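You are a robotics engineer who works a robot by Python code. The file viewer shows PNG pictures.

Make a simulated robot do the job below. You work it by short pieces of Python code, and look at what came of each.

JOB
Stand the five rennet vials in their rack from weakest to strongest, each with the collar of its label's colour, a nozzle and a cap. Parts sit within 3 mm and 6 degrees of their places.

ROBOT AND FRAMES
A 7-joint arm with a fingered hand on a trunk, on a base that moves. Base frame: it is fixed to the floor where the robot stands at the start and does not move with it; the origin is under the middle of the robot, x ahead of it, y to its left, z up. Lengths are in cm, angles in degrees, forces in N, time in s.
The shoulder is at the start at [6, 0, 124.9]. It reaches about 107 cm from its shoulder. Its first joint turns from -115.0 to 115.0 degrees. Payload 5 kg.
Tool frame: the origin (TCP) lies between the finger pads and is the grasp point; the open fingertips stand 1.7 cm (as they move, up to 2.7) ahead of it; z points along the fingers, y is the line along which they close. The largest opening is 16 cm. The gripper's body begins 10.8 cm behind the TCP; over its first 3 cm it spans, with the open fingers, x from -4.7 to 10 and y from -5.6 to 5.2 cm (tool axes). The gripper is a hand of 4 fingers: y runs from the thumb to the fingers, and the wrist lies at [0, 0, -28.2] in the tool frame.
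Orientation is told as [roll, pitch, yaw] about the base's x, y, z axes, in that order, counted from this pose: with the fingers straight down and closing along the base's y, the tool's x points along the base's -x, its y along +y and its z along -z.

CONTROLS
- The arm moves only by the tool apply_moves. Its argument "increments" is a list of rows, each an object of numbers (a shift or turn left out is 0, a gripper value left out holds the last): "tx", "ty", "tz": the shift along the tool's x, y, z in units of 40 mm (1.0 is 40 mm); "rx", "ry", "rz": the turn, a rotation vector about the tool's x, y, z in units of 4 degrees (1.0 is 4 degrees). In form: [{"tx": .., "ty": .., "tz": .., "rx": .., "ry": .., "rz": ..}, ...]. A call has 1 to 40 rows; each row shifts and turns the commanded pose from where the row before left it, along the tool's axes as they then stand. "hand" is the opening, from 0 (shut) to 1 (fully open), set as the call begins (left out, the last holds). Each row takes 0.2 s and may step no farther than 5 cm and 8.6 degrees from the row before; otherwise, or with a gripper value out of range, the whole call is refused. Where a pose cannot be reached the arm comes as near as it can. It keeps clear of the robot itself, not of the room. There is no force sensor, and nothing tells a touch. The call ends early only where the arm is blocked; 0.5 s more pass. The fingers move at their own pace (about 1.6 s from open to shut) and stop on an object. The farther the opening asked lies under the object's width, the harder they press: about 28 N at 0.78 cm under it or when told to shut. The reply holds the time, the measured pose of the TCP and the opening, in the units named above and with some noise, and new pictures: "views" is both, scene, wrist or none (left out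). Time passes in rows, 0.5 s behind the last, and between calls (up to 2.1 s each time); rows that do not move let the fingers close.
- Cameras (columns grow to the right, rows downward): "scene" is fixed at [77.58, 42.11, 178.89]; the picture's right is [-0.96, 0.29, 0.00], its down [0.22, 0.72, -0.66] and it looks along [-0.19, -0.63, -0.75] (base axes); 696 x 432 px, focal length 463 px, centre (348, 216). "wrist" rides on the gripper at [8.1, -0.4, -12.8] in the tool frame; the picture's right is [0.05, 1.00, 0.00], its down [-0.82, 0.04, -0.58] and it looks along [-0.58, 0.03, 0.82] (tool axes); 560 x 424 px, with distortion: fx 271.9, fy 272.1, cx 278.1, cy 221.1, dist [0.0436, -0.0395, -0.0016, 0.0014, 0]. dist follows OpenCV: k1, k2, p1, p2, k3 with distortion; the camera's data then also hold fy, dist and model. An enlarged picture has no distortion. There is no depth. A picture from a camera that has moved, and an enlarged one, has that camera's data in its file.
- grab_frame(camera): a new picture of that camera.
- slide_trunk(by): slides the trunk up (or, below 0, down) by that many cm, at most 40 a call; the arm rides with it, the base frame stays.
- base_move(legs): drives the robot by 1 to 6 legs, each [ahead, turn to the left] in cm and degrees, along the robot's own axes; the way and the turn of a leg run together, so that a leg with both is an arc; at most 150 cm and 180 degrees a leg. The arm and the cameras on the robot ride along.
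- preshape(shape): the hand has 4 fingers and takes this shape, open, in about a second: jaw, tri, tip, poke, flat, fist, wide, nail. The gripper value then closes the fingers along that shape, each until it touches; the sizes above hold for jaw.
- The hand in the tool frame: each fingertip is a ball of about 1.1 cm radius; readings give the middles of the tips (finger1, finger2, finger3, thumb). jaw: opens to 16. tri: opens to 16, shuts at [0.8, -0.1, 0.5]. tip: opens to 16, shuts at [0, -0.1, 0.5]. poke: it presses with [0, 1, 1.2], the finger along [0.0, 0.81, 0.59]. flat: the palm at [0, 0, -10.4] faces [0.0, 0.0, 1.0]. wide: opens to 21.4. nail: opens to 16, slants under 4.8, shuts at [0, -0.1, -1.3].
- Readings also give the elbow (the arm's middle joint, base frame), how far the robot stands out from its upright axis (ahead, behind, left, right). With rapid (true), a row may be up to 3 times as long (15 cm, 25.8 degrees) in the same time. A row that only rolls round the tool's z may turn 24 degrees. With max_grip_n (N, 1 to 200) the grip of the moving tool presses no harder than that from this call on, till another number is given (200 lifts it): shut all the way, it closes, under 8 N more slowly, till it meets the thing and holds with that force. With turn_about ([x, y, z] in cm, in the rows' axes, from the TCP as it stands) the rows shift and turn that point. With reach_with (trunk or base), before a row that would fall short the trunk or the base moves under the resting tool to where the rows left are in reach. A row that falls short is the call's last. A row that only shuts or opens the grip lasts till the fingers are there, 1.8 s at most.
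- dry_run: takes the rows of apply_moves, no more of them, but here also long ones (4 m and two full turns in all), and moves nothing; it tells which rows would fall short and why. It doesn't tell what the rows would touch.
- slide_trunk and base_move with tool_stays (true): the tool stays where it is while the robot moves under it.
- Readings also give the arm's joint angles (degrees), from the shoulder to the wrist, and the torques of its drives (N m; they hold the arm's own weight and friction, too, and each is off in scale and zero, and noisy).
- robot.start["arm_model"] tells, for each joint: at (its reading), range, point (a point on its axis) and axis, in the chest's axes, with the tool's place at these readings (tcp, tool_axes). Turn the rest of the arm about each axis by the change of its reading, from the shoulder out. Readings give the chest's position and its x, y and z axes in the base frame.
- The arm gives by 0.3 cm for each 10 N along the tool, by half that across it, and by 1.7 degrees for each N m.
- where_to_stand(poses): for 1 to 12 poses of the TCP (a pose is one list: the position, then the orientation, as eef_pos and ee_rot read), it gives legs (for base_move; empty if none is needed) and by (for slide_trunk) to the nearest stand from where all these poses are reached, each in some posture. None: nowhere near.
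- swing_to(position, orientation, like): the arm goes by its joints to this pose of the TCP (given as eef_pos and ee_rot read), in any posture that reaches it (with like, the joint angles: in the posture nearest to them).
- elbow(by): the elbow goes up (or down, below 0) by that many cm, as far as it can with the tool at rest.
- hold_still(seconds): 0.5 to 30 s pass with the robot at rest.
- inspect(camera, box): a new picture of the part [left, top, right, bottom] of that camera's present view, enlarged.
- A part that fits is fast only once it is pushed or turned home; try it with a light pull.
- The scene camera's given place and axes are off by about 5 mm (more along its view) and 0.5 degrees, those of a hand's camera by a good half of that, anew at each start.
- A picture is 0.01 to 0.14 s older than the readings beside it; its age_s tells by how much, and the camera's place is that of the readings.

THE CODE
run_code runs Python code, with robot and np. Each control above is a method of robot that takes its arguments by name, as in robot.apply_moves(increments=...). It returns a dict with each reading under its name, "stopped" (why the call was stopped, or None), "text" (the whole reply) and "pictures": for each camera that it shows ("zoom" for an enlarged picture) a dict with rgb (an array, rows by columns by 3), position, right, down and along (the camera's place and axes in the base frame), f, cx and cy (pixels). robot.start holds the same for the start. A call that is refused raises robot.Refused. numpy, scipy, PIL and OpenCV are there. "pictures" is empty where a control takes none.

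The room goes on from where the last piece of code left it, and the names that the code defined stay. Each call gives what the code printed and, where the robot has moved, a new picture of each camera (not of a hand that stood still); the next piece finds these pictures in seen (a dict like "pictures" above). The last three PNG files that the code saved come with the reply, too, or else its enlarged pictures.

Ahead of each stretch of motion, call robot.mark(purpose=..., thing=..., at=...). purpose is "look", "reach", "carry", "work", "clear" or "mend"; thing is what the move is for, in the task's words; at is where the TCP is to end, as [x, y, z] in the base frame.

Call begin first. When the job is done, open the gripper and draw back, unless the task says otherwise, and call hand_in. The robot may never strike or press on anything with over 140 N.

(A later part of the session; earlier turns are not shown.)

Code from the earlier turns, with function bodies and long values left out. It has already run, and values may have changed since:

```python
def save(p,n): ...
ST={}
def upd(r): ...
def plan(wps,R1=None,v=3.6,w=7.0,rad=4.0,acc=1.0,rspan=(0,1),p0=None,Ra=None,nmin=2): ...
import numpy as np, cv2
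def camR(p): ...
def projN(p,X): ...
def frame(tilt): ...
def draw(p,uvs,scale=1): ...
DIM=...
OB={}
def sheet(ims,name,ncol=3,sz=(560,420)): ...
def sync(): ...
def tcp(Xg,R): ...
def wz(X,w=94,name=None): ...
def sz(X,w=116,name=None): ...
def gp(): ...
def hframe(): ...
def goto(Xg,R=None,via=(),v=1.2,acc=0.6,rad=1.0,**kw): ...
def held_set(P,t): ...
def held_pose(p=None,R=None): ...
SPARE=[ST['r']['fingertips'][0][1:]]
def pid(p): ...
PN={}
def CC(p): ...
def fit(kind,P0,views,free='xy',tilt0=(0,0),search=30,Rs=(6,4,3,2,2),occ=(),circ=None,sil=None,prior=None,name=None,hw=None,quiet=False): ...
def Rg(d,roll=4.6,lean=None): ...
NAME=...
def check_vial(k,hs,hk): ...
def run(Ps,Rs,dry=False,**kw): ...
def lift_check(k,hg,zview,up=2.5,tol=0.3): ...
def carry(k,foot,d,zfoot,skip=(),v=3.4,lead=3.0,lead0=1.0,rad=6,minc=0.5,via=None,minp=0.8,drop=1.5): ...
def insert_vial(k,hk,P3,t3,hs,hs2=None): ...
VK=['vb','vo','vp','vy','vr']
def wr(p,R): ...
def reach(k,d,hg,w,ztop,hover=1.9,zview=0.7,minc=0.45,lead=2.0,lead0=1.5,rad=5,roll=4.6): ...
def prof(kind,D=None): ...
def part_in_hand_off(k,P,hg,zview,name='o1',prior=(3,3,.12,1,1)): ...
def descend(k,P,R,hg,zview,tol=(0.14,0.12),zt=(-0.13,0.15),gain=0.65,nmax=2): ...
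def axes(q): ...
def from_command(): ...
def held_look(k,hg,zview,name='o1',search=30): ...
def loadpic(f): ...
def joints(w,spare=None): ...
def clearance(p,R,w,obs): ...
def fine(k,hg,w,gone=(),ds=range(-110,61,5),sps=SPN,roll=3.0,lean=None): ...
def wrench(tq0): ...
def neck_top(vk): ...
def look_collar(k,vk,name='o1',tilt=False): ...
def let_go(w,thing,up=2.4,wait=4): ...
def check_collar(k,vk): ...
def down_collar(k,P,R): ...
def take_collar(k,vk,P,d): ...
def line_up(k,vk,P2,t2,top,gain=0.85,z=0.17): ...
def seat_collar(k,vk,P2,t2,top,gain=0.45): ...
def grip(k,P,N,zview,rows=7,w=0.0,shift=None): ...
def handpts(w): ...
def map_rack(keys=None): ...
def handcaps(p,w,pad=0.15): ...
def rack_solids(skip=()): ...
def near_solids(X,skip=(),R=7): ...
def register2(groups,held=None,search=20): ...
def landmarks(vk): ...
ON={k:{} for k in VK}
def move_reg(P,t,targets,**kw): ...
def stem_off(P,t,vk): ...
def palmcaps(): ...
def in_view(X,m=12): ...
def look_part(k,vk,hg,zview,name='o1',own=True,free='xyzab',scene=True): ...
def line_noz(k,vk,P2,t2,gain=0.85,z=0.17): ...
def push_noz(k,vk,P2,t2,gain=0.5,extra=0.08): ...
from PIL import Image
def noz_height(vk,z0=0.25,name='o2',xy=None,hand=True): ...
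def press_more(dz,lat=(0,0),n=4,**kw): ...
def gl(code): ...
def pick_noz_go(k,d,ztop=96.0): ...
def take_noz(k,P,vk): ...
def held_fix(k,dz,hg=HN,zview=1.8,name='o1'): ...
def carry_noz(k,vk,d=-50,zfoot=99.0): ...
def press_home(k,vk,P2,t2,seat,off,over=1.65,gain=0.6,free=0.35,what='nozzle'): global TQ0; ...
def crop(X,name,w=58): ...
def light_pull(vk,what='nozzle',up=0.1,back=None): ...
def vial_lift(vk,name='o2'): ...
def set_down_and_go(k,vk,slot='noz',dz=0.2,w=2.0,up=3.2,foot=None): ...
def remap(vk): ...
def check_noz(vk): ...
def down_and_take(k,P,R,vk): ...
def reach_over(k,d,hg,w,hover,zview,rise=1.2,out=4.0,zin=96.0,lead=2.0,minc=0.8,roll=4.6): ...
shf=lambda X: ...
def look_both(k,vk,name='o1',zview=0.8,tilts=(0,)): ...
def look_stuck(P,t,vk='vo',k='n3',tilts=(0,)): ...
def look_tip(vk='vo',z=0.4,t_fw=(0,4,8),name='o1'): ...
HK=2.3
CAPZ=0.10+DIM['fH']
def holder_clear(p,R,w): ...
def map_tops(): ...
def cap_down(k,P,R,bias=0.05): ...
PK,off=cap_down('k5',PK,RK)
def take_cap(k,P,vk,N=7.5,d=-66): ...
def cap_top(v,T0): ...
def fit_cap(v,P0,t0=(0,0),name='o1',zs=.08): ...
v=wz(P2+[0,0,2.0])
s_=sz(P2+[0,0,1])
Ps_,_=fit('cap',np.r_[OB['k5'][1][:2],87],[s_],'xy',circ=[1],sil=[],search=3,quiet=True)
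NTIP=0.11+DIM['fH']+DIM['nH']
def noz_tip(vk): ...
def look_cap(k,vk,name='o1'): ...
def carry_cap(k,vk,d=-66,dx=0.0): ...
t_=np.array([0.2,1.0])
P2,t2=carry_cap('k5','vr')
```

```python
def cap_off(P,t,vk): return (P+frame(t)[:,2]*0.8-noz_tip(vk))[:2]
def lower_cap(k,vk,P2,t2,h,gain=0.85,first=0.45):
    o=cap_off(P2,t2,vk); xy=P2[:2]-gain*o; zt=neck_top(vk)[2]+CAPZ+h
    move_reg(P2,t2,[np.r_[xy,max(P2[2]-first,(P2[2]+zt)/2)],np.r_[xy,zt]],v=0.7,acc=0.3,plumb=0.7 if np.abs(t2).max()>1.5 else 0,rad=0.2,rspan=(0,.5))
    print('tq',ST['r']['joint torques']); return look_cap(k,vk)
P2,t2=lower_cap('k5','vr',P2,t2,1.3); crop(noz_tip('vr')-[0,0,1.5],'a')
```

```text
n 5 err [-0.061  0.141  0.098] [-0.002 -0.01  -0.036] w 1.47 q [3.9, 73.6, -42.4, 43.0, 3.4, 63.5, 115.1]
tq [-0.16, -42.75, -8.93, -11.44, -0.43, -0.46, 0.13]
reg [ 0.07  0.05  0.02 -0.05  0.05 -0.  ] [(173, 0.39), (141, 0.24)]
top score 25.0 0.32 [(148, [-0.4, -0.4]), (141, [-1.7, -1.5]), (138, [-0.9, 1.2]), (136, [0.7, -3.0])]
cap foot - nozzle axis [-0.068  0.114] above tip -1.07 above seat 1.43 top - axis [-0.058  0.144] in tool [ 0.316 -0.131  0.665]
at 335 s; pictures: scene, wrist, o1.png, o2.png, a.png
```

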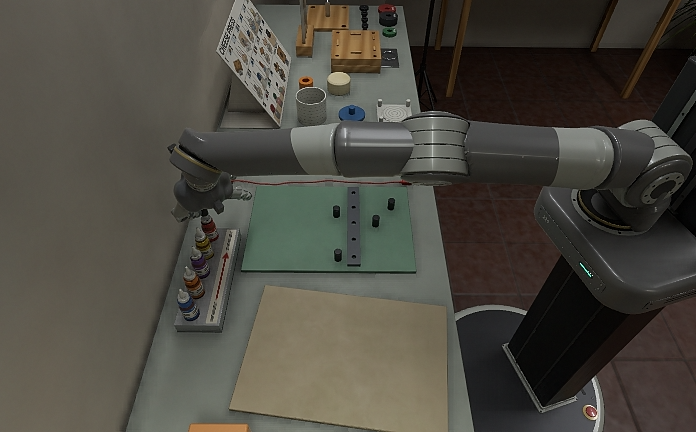

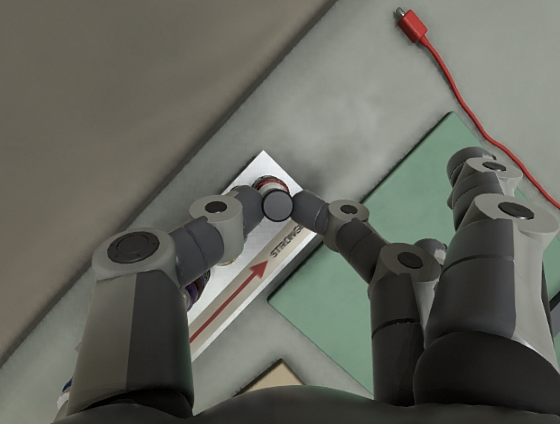

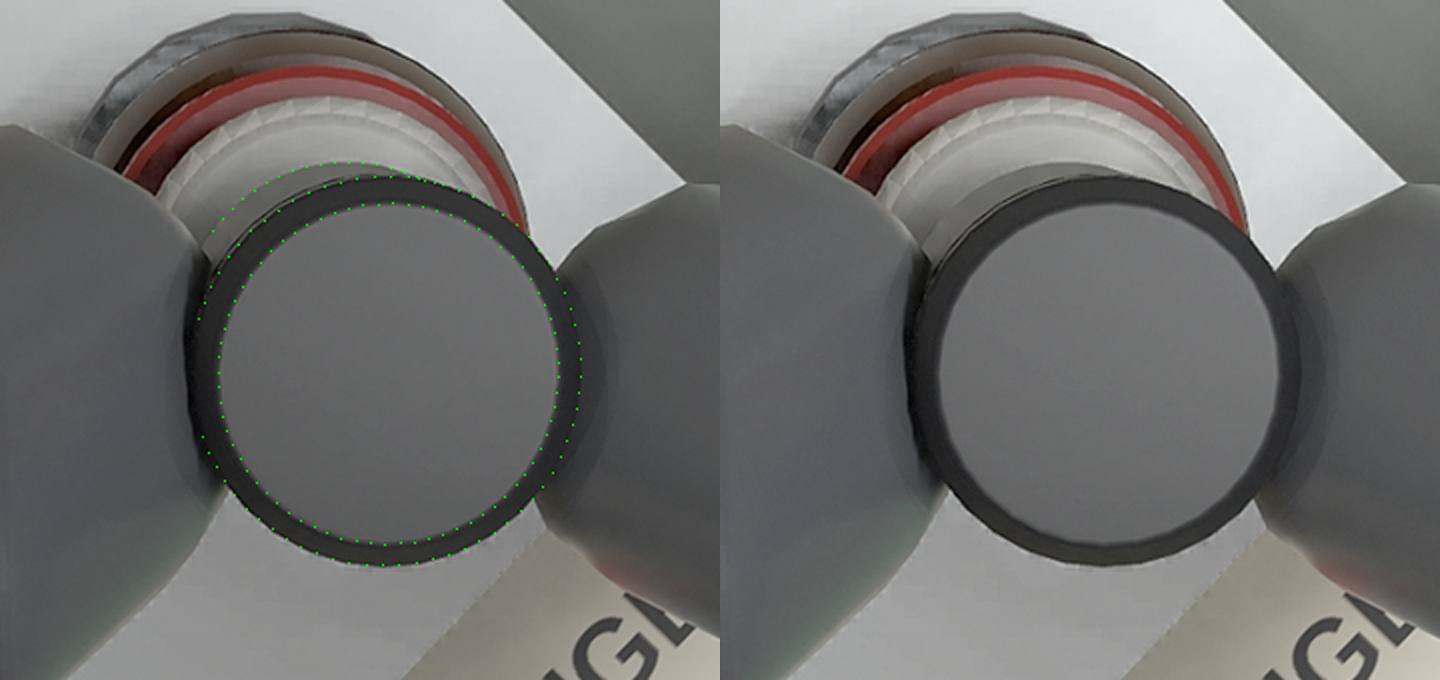

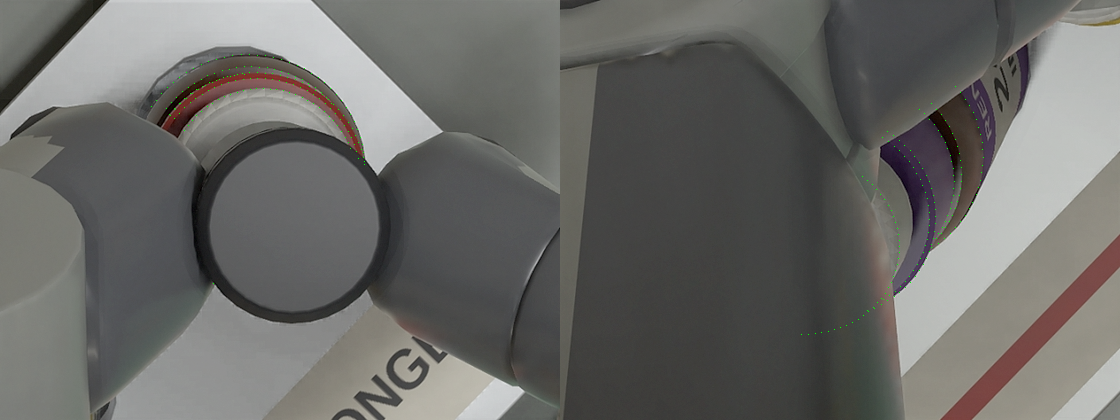

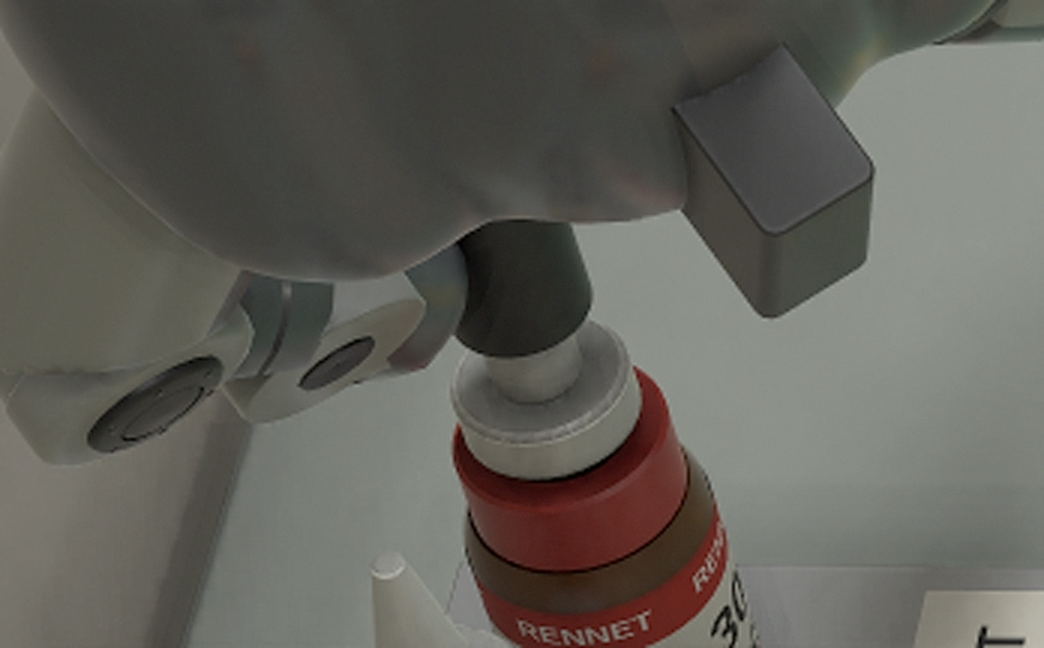

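```python
TQ0=np.array(ST['r']['joint torques']); ST['seatp']=ST['p']+np.r_[-0.6*cap_off(P2,t2,'vr'),neck_top('vr')[2]+CAPZ-P2[2]]
P2,t2=lower_cap('k5','vr',P2,t2,0.0,gain=0.6,first=0.4)
w_=wrench(TQ0); print('force',w_[0].round(2),w_[1][0].sum().round(1))
def cap_height(vk,z0,xy=None):
    s_=sz(neck_top(vk)+[0,0,1.5]); P0=neck_top(vk)+[0,0,CAPZ+z0]
    if xy is not None: P0[:2]=xy
    for dz in (-0.2,0,0.2):
        try:
            P,_=fit('cap',P0+[0,0,dz],[s_],'xyz',circ=[1],sil=[1],search=0,Rs=(4,3,2,2),quiet=True,prior=[.03,.03,1,1,1]); print('  scene: cap foot - seat',(P-neck_top(vk)-[0,0,CAPZ]).round(2),np.round(ST['fit']['med'],2),ST['fit']['n'])
        except RuntimeError: print('  scene: hidden')
cap_height('vr',P2[2]-neck_top('vr')[2]-CAPZ,P2[:2]); crop(noz_tip('vr')-[0,0,1.5],'a')
```

```text
n 4 err [-0.056 -0.038  0.175] [ 0.135 -0.136  0.208] w 1.47 q [4.1, 74.7, -42.2, 42.5, 3.8, 62.6, 115.8]
tq [1.01, -40.91, -7.92, -10.17, -0.15, -0.5, -0.09]
reg [-0.01  0.05  0.05 -0.01  0.    0.17] [(180, 0.31), (130, 0.55), (54, 0.4)]
top score 25.0 0.32 [(148, [-0.6, -0.1]), (143, [-0.7, 1.0]), (140, [-2.3, -1.2]), (137, [-1.1, -1.7])]
cap foot - nozzle axis [0.009 0.034] above tip -2.35 above seat 0.14 top - axis [-0.     0.063] in tool [ 0.319 -0.129  0.659]
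force [ 1.17  1.84  1.01  1.27  0.28 -0.04 -0.22] 2.4
  scene: cap foot - seat [ 0.01  0.03 -0.09] [0.44] [32]
  scene: cap foot - seat [0.01 0.03 0.19] [0.21] [27]
  scene: cap foot - seat [0.01 0.03 0.19] [0.21] [27]
at 336 s; pictures: scene, wrist, o1.png, o2.png, a.png
```

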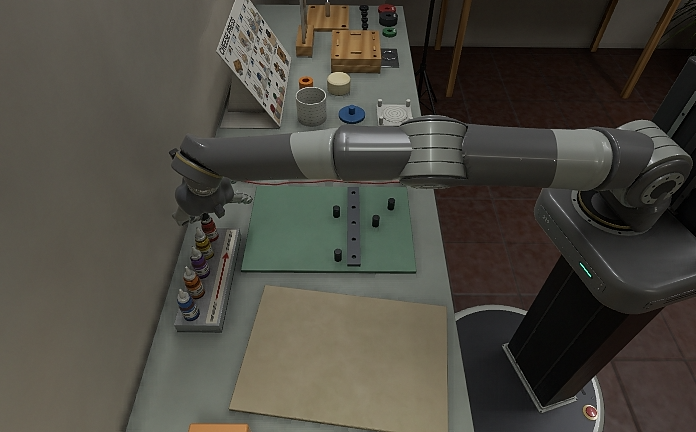

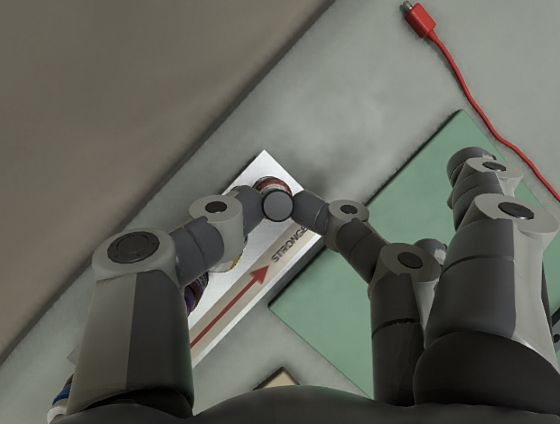

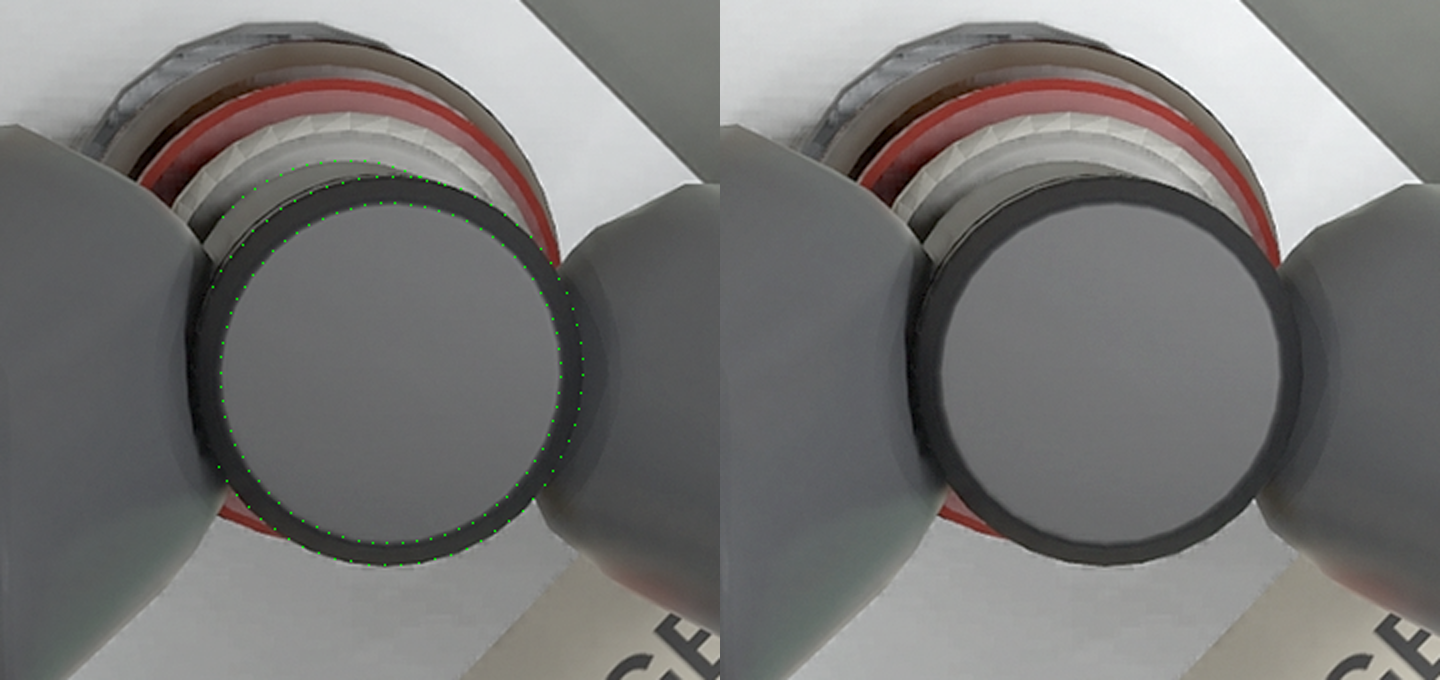

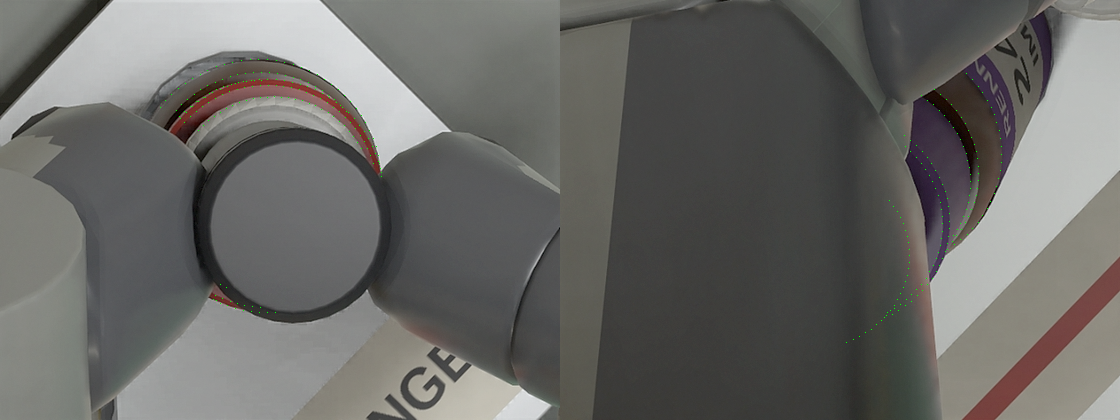

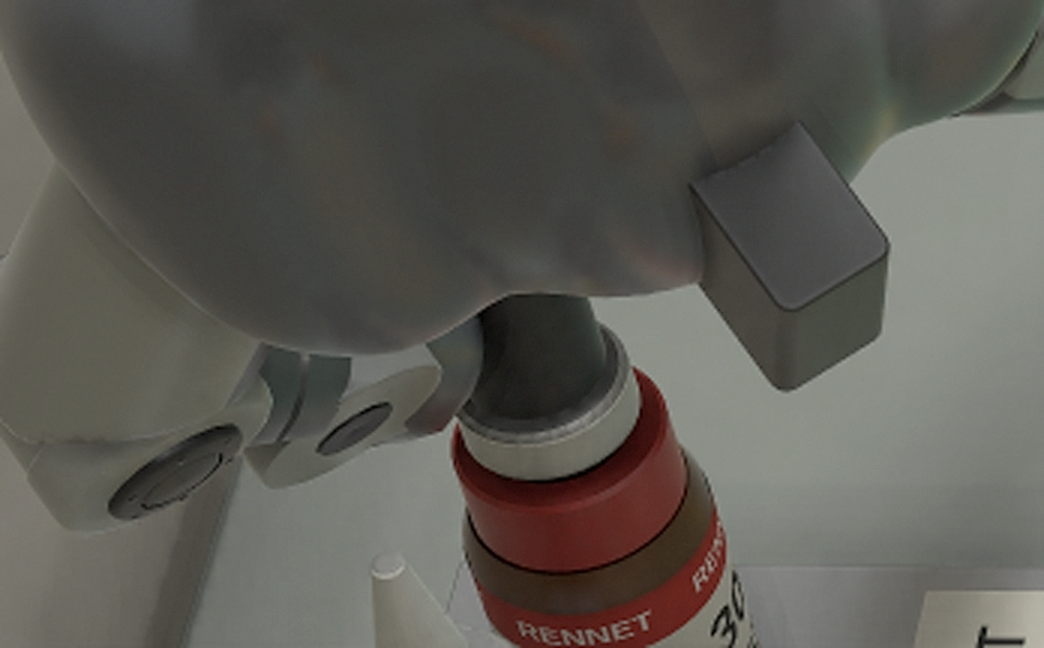

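```python
robot.mark(purpose='work',thing='press the cap home on the '+NAME['vr'],at=ST['seatp'].tolist())
press_more(0.8,lat=(-0.03,-0.06),n=3)
print('above nominal seat',(ST['p']-ST['seatp']).round(2))
P2,t2=look_cap('k5','vr'); cap_height('vr',0.05,P2[:2]); crop(noz_tip('vr')-[0,0,1.5],'a')
```

```text
n 3 err [-0.161  0.211  0.509] [-0.219 -0.193  0.144] w 1.51 q [3.9, 75.0, -42.2, 43.0, 4.1, 61.6, 116.2]
force [ 0.86  8.09  3.98  4.13  0.98  0.83 -0.08] 11.0 [0.01, 1.58, 0.56] [-0.03, -1.99, 0.33] [86.78, -36.23, 98.5]
above nominal seat [-0.19  0.15 -0.29]
reg [-0.02 -0.09 -0.05  0.06 -0.08  0.07] [(180, 0.54), (117, 0.29), (19, 0.63)]
top score 25.0 0.86 [(90, [-3.8, -4.1]), (88, [-3.1, -5.7]), (88, [-0.1, -2.9]), (86, [-4.3, -2.0])]
cap foot - nozzle axis [-0.139 -0.258] above tip -2.65 above seat -0.16 top - axis [-0.019  0.02 ] in tool [ 0.457 -0.026  0.661]
  scene: cap foot - seat [-0.14 -0.26 -0.22] [1.] [13]
  scene: hidden
  scene: hidden
at 337 s; pictures: scene, wrist, o1.png, o2.png, a.png
```

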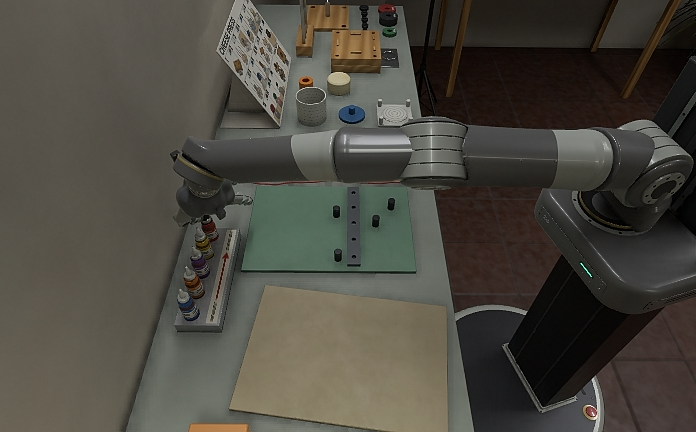

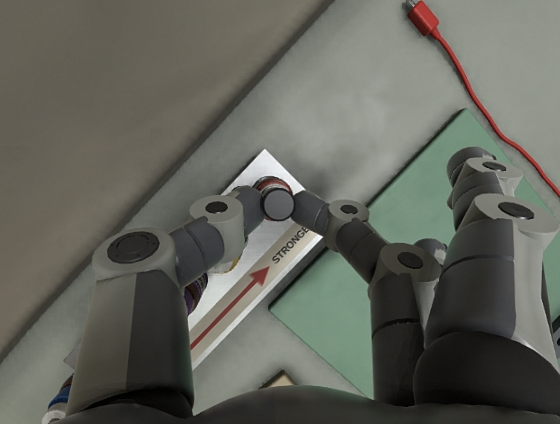

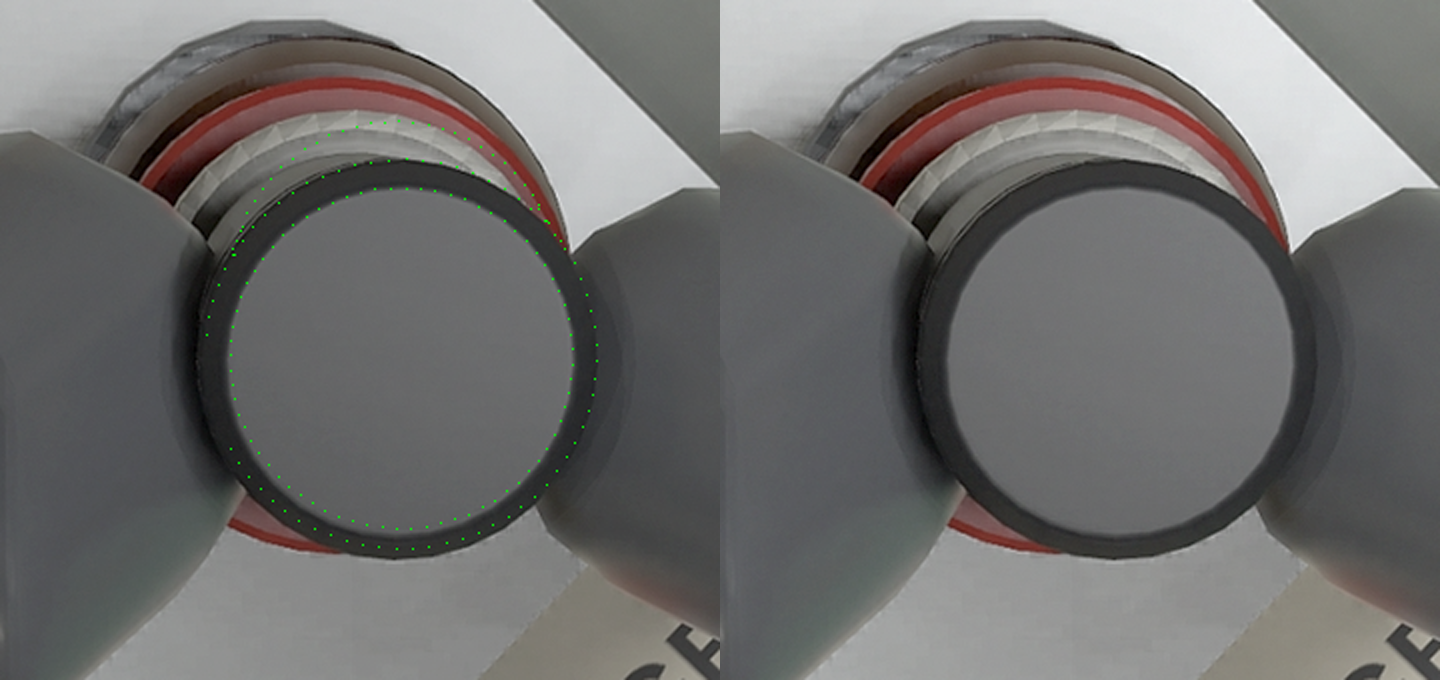

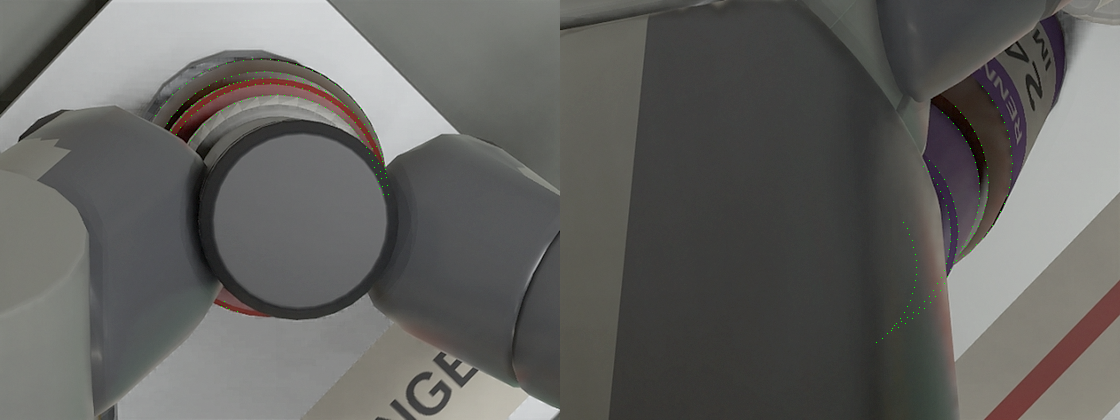

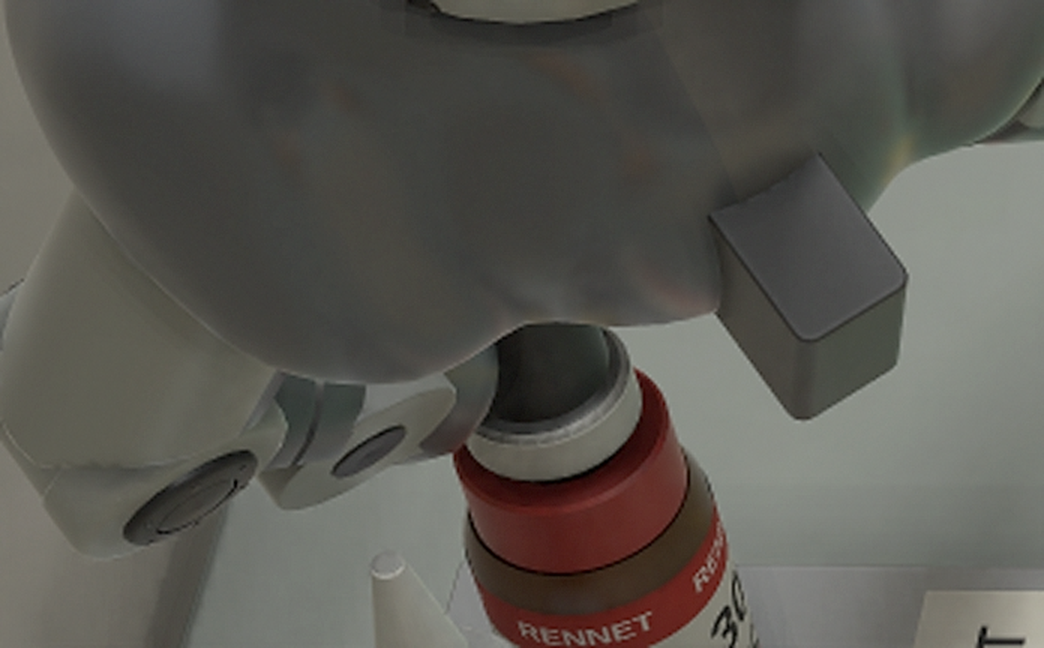

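```python
cap_height('vr',0.0)
light_pull('vr',what='cap',up=0.25,back=np.array([0.0,0.04]))
print(vial_lift('vr')); cap_height('vr',0.3); crop(noz_tip('vr')-[0,0,1.5],'a'); save(wz(noz_tip('vr')),'b.png')
```

```text
scene: cap foot - seat [ 0.    0.   -0.14] [0.15] [17]
  scene: cap foot - seat [ 0.   -0.    0.08] [0.16] [12]
  scene: cap foot - seat [0.   0.   0.08] [0.17] [12]
n 3 err [-0.196  0.096  0.007] [0.292 0.171 0.031] w 1.48 q [3.9, 74.4, -42.2, 43.2, 3.9, 62.3, 115.7]
torque change [ 1.15  0.52 -1.14  0.92 -0.06 -0.07 -0.22] [0.01, 1.58, 0.56] [-0.03, -1.99, 0.33]
  collar moved [-0.03 -0.    0.34] [0.23] [82]
  collar moved [-0.03 -0.    0.34] [0.22] [82]
  collar moved [-0.03 -0.    0.34] [0.27] [81]
[-0.027 -0.004  0.338]
  scene: cap foot - seat [-0.   -0.    0.23] [0.41] [23]
  scene: cap foot - seat [-0.   -0.    0.23] [0.44] [23]
  scene: cap foot - seat [-0.   -0.    0.45] [0.37] [19]
at 338 s; pictures: scene, wrist, a.png, b.png
```

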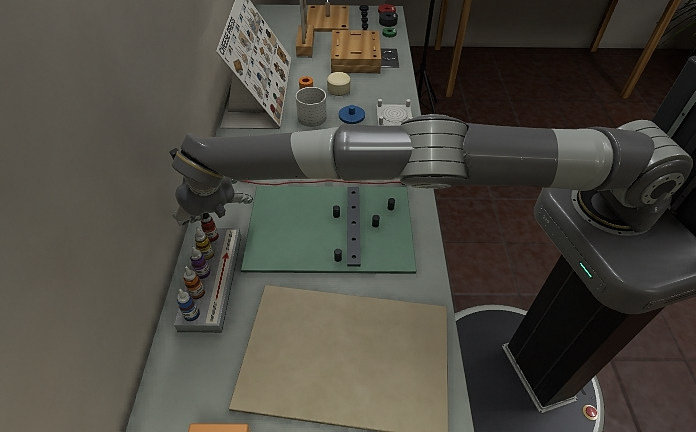

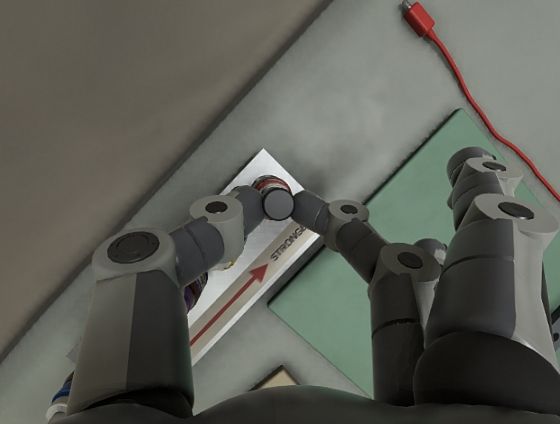

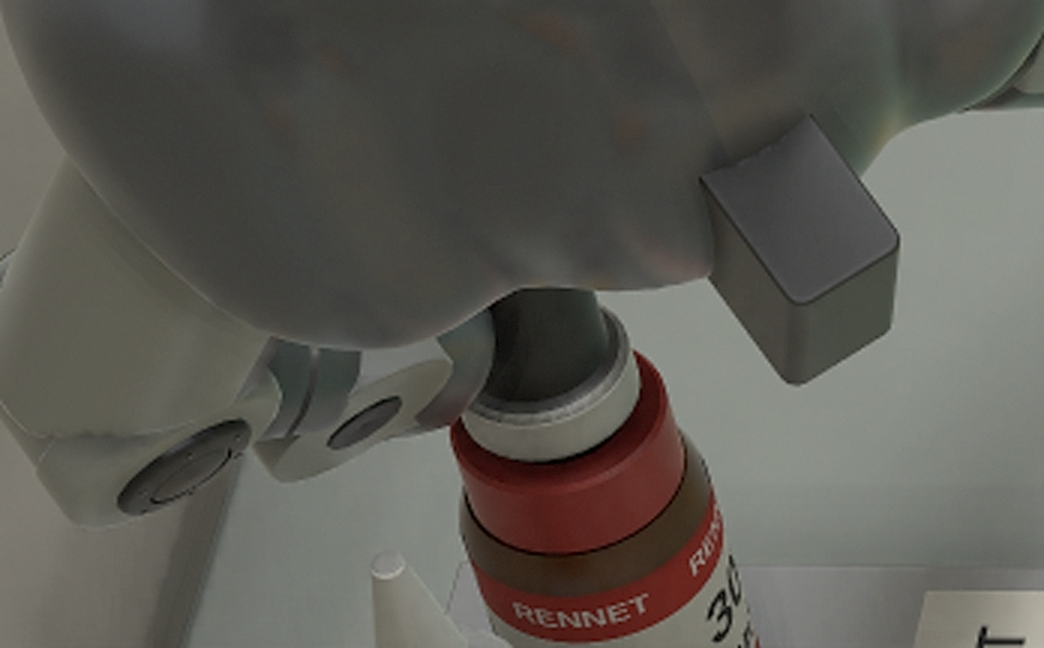

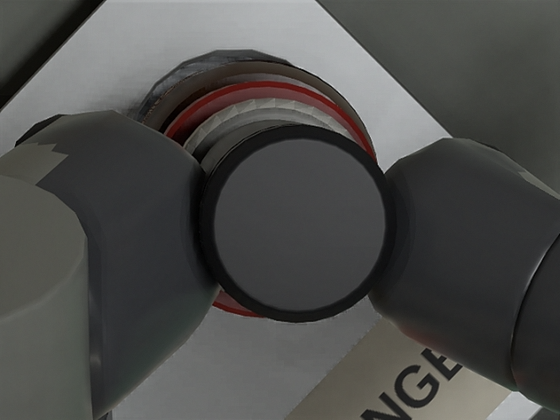

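```python
robot.mark(purpose='work',thing='press the cap home on the '+NAME['vr'],at=ST['seatp'].tolist())
press_more(1.75,lat=(0.02,-0.08),n=5,hand=0,max_grip_n=12)
print('above nominal seat',(ST['p']-ST['seatp']).round(2),ST['r']['width'])
cap_height('vr',0.0); crop(noz_tip('vr')-[0,0,1.5],'a'); save(wz(noz_tip('vr')),'b.png')
```

```text
n 5 err [-0.048  0.041  1.066] [-0.258 -0.703  0.074] w 1.52 q [3.6, 74.8, -42.2, 44.0, 4.6, 60.0, 116.8]
force [ 1.73 14.69  6.05  8.33  1.35  1.49 -0.14] 19.6 [0.02, 1.56, 0.65] [-0.04, -1.91, 0.29] [86.65, -36.22, 98.4]
above nominal seat [-0.06 -0.06 -0.43] 1.52
  scene: cap foot - seat [ 0.    0.   -0.08] [0.33] [16]
  scene: cap foot - seat [ 0.    0.   -0.08] [0.33] [16]
  scene: cap foot - seat [0.   0.   0.12] [0.15] [12]
at 339 s; pictures: scene, wrist, a.png, b.png
```

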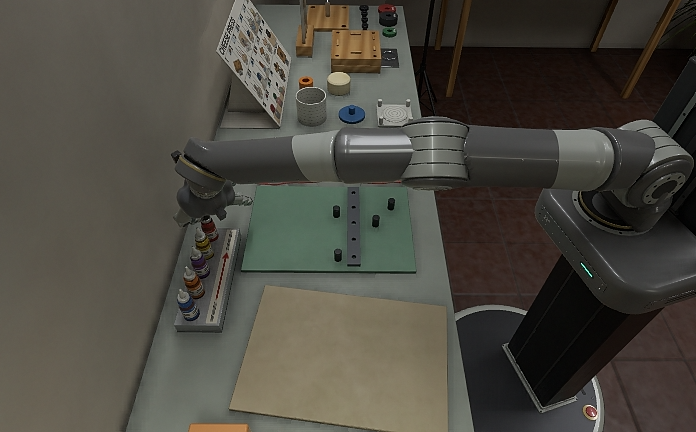

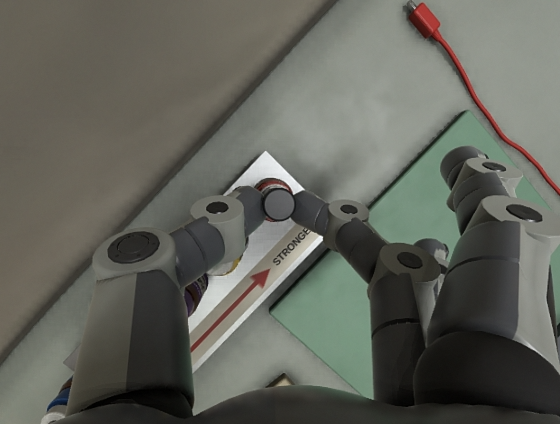

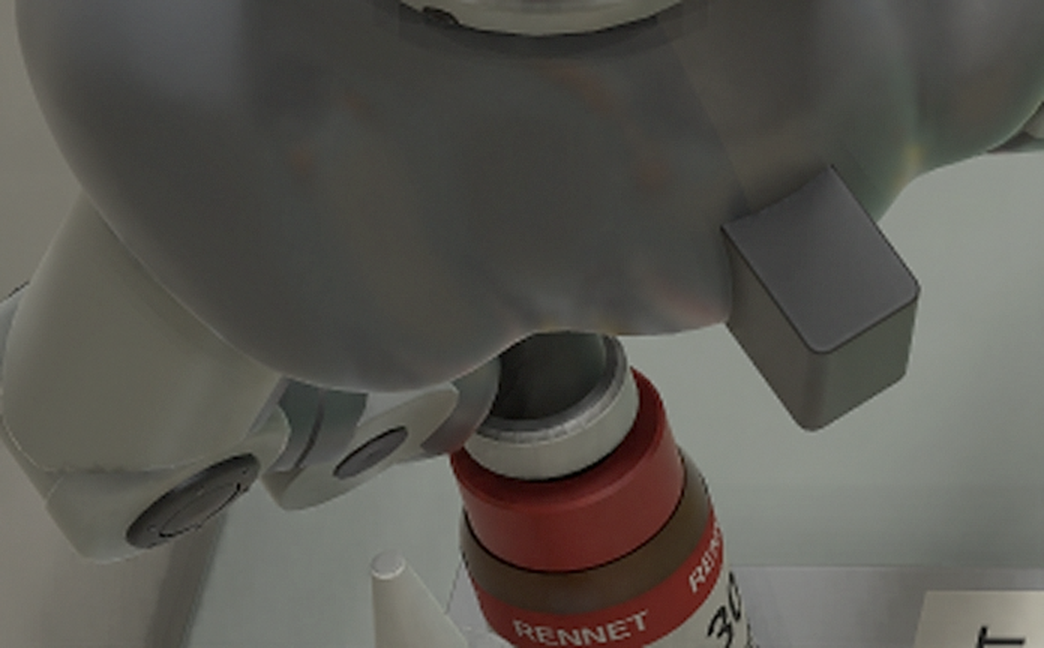

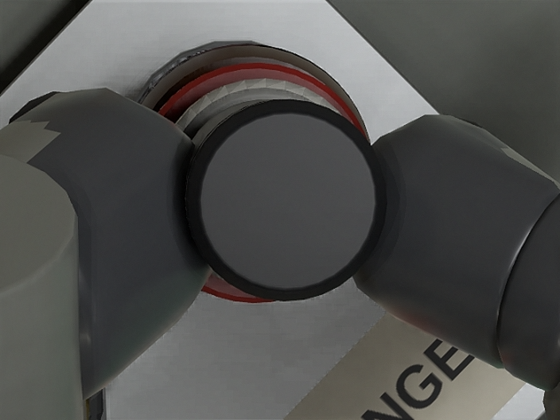

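```python
def ease_off(dz=0.2,back=(0.0,0.04)):
    pm,Rm=ST['p'].copy(),ST['R'].copy(); from_command()
    Ps,Rs=plan([np.r_[ST['p'][:2]+back,pm[2]+dz]],Rm,v=0.7,acc=0.45,nmin=2); run(Ps,Rs); print('torque change',wrench(TQ0)[0].round(2))
def cap_done(k,vk):
    let_go(2.8,'cap on the '+NAME[vk],up=3.5,wait=3)
    ON[vk]['cap']=k; OB[k][1]=neck_top(vk)+[0,0,CAPZ]; remap(vk)
    s_=sz(neck_top(vk)+[0,0,1.5])
    try:
        P,t=fit('cap',OB[k][1],[s_],'xyzab',search=3,prior=[.03,.03,1,3,3],quiet=True); print('scene: cap - seat',(P-OB[k][1]).round(2),'tilt',t.round(1),np.round(ST['fit']['med'],2),ST['fit']['n'])
    except RuntimeError: print('scene: hidden')
    crop(noz_tip(vk)-[0,0,1.5],'a')
ease_off(); cap_done('k5','vr')
```

```text
n 3 err [-0.008 -0.021 -0.006] [0.069 0.116 0.025] w 1.45 q [3.4, 74.1, -42.1, 44.9, 4.6, 59.8, 116.5]
torque change [ 1.52  1.73 -0.9   0.18 -0.11  0.06 -0.22]
n 8 err [-0.138  0.041  0.023] [0.044 0.107 0.03 ] w 2.62 q [3.2, 71.6, -42.7, 44.8, 3.4, 62.8, 114.7]
vr moved [0.062 0.015] off hole [0.028 0.137] collar-vial [-0.021  0.046] 0.17 [0.24]
scene: cap - seat [ 0.   -0.    0.12] tilt [-0.5  0.1] [0.31] [166]
at 343 s; pictures: scene, wrist, a.png
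```

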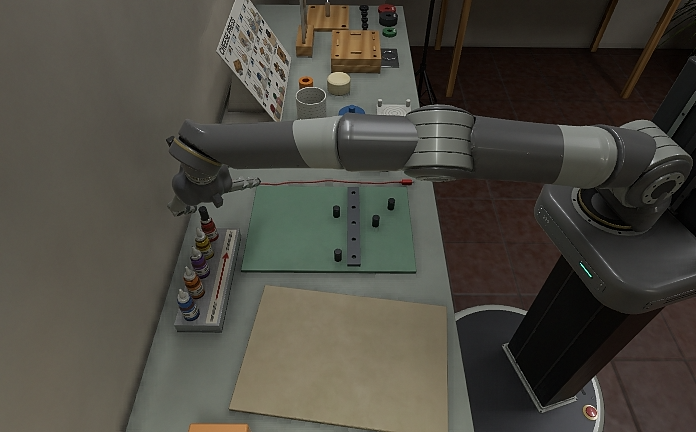

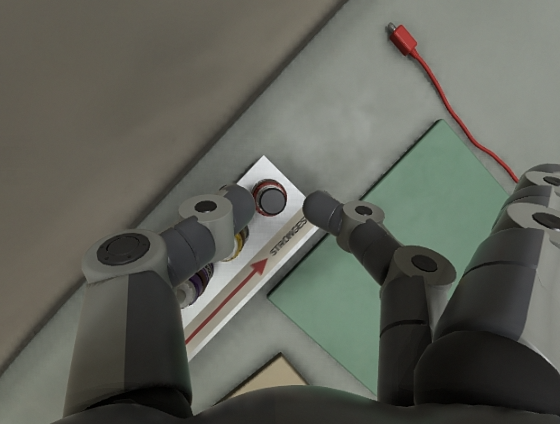

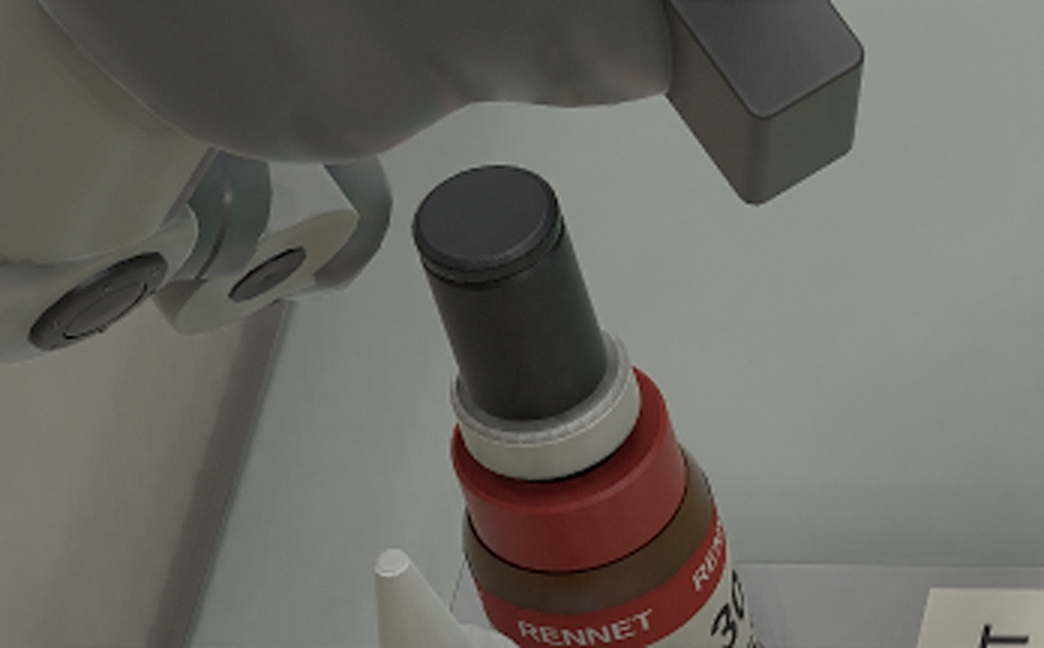

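```python
CAPZ=0.10+DIM['fH']+0.1; OB['k5'][1]=neck_top('vr')+[0,0,CAPZ]
PK,RK=reach_over('k2',-55,HK,2.8,2.4,2.0,rise=0.8,zin=96.0)
```

```text
clear (0.94, 'k5', 6)
14 every row is in reach
n 14 err [ 0.018  0.37  -0.363] [-0.11  -0.33  -0.435] w 2.62 q [11.0, 42.2, -23.7, 120.5, 17.2, -3.1, 102.7]
cap P [ 55.077 -36.082  87.002] tilt [0. 0.] d [ 0.007 -0.011 -0.001] sd [0.01 0.01 0.06] med [0.28] n [181]
off [ 0.306  0.223 -2.04 ]
at 346 s; pictures: scene, wrist, o1.png
```

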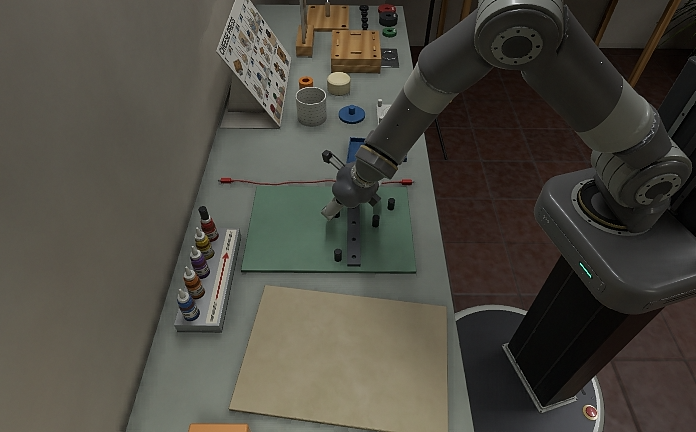

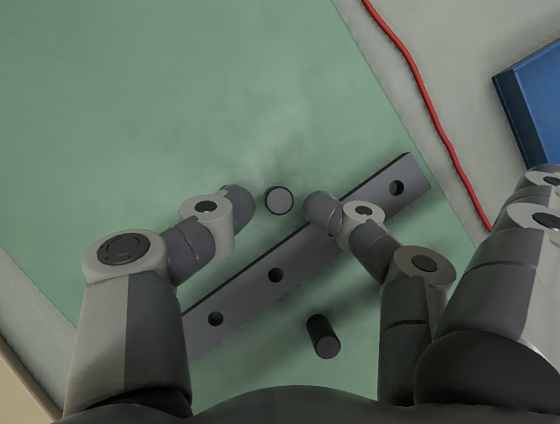

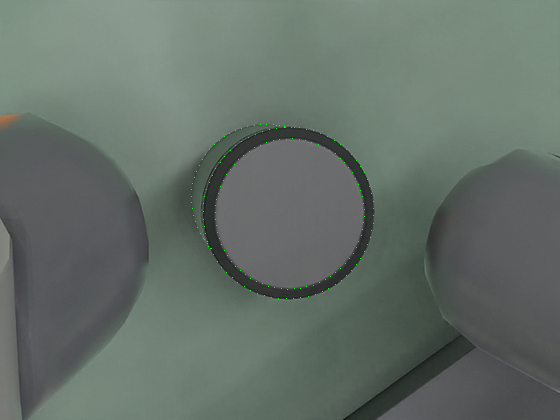

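```python
def cap_down(k,P,R,bias=-0.03):
    cl=hframe()[1]; Xg=np.r_[P[:2],87.03]+[0,0,HK+0.05]-bias*cl
    goto(Xg,R,via=[Xg+[0,0,min(1.0,0.55*(gp()[2]-Xg[2]))]],v=1.0,acc=0.5)
    for i in range(3):
        P,off=part_in_hand_off(k,P,HK,2.0); e=off-[0,bias,-0.05]
        if (abs(e[0])<0.16 and abs(e[1])<0.16 and -0.25<e[2]<0.2) or i==2: break
        goto(gp()+0.65*(hframe().T@e))
    return P,off
def take_cap(k,P,vk,N=7.5,d=-66):
    r=upd(robot.apply_moves(increments=[{}]*6,hand=0,max_grip_n=N)); sync(); SPARE[0]=r['fingertips'][0][1:]; print('w',r['width'],r['fingertips'])
    v=wz(P+[0,0,2.0]); P2,t2=fit_cap(v,np.r_[P[:2],87.06]); held_set(P2,t2)
    print('foot moved',hframe()@(P2-P),'grip point in tool',ST['hP']+ST['hF']@[0,0,HK])
    return P2,t2
PK,off=cap_down('k2',PK,RK)
assert np.abs(off[:2]).max()<0.22
P2,t2=take_cap('k2',PK,'vy')
```

```text
n 4 err [ 0.141 -0.079  0.235] [-0.015  0.329  0.173] w 2.62 q [13.1, 44.7, -21.9, 119.1, 17.1, -4.3, 102.5]
cap P [ 55.16  -36.061  87.127] tilt [0. 0.] d [0.083 0.02  0.124] sd [0.01 0.01 0.06] med [0.44] n [182]
off [-0.113 -0.041 -0.187]
w 1.35 [[3.05, 9.87, 0.31], [0.01, 1.68, 0.61], [-2.96, 9.62, 0.28], [0.05, -1.84, 0.43]]
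top score 25.0 0.67 [(109, [4.4, -0.9]), (108, [4.3, -1.8]), (104, [3.4, 0.0]), (102, [3.0, -0.5])]
foot moved [-0.295  0.309  0.021] grip point in tool [-0.125  0.102  0.713]
at 350 s; pictures: scene, wrist, o1.png
```

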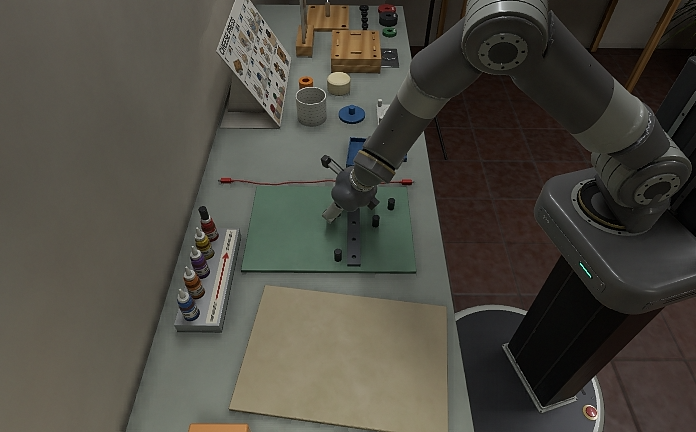

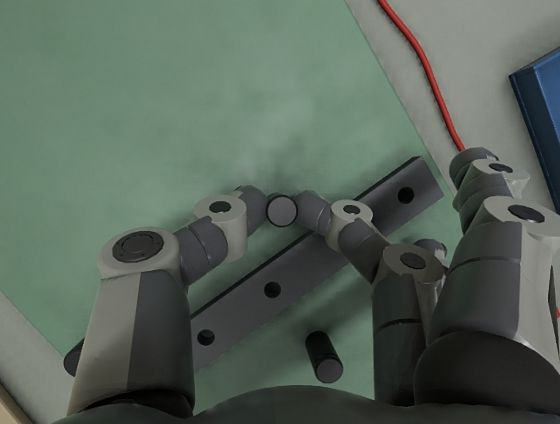

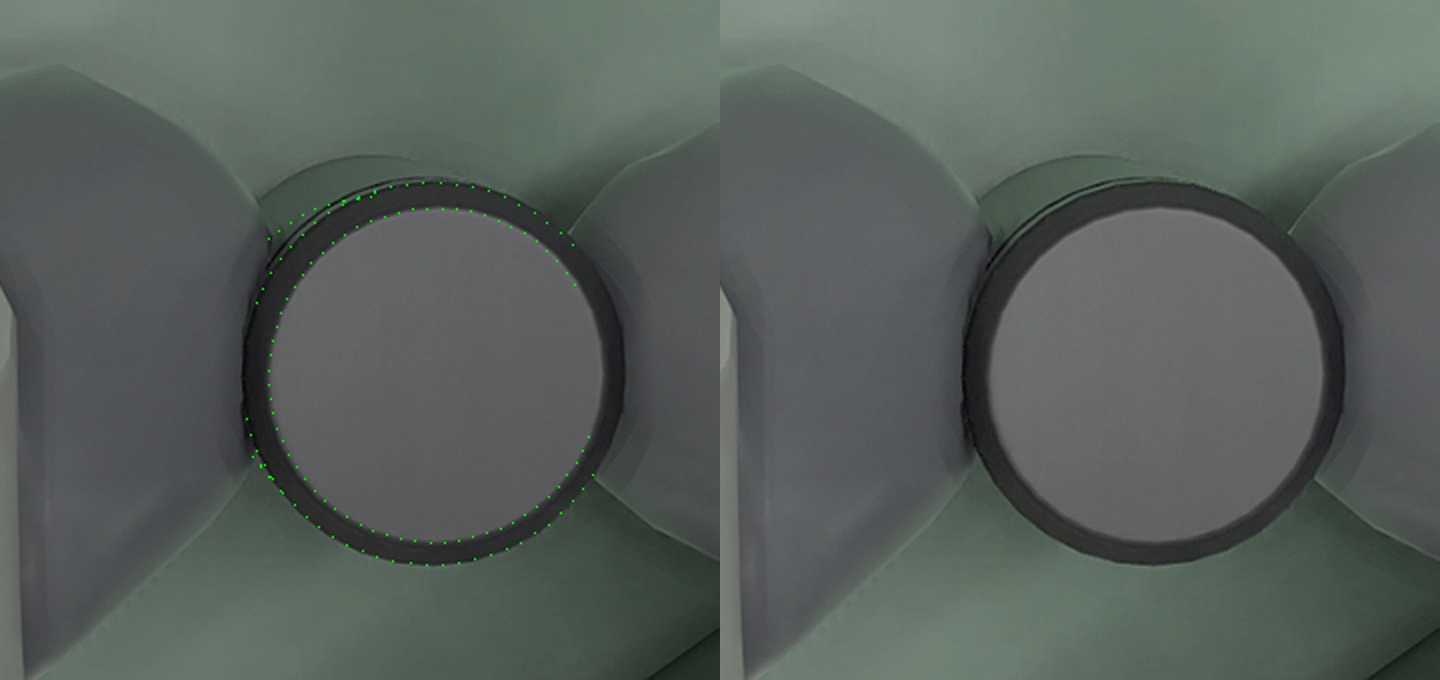

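```python
from scipy.ndimage import map_coordinates
def fit_cap(v,P0,t0=(0,0),name='o1',zs=.08,span=4.0,tilt=True):
    H=DIM['kH']; t0=np.array(t0,float); T,s=cap_top(v,P0+frame(t0)[:,2]*H); pc=CC(v)
    Pt,_=fit('cap',T-[0,0,H],[v],'xyz',circ=[2,3],sil=[],search=0,Rs=(4,3,2,2),prior=[1,1,zs,1,1],quiet=True); T=Pt+[0,0,H]; m0=ST['fit']['med'][0]
    g=cv2.GaussianBlur(v['rgb'].astype(np.float32),(0,0),0.8); an=np.linspace(0,2*np.pi,180,endpoint=False); ring=np.stack([np.cos(an),np.sin(an),0*an],1)
    ut=projN(pc,T-[0,0,0.12]+ring*DIM['kR']); ct=ut.mean(0); rt=np.linalg.norm(ut-ct,axis=1).mean(); f_=hframe()[0]; front=(ring@f_>0.55)
    def rim(t):
        F=frame(t); C=T-F[:,2]*(H-0.03); u=projN(pc,C+ring[front]@F.T*DIM['kR']); c=projN(pc,C); n=(u-c)/np.linalg.norm(u-c,axis=1)[:,None]
        return u,n,np.linalg.norm(u-ct,axis=1)>rt+4.5
    def sc(t):
        u,n,ok=rim(t)
        if ok.sum()<12: return 0
        sm=lambda d: np.stack([map_coordinates(g[...,i],(u+n*d)[ok].T[::-1],order=1,mode='nearest') for i in range(3)],1).mean(1)
        e=np.abs(sm(1.2)-sm(-1.2))+np.abs(2*sm(0)-sm(2)-sm(-2))*0.5
        return np.sqrt(np.minimum(e,12)).sum()/np.sqrt(ok.sum())
    t=t0; res=[]
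    if tilt:
        res=sorted(((sc(t0+[a_,b_])*np.exp(-(a_*a_+b_*b_)/(2*9.0**2)),a_,b_) for a_ in np.arange(-span,span+.01,.25) for b_ in np.arange(-span,span+.01,.25)),reverse=True); t=t0+res[0][1:]
    print('top',round(s,1),round(m0,2),'lean',np.degrees(hframe()@frame(t)[:,2])[:2].round(1),[(round(r[0],1),float(r[1]),float(r[2])) for r in res[:3]])
    u,n,ok=rim(t); im=np.array(draw(pc,[np.r_[u[ok][::2],projN(pc,T+ring[::4]*(DIM['kR']-0.12))]])); raw=np.clip((v['rgb']/255.)**0.7*280,0,255).astype(np.uint8)
    Image.fromarray(np.hstack([cv2.resize(x[40:380,100:460],(720,680),interpolation=cv2.INTER_CUBIC) for x in (im,raw)])).save(name+'.png')
    return T-frame(t)[:,2]*H,t
v=wz(P2+[0,0,2.0]); P2,t2=fit_cap(v,np.r_[PK[:2],87.06]); held_set(P2,t2); print('foot moved',hframe()@(P2-PK),'grip point in tool',ST['hP']+ST['hF']@[0,0,HK])
```

```text
top 25.0 0.61 lean [-0.3  0.1] [(np.float64(19.2), -0.25, -0.25), (np.float64(19.2), 0.0, -0.25), (np.float64(19.0), 0.25, -0.5)]
foot moved [-0.042  0.257  0.012] grip point in tool [-0.071  0.09   0.742]
at 350 s; pictures: o1.png
```

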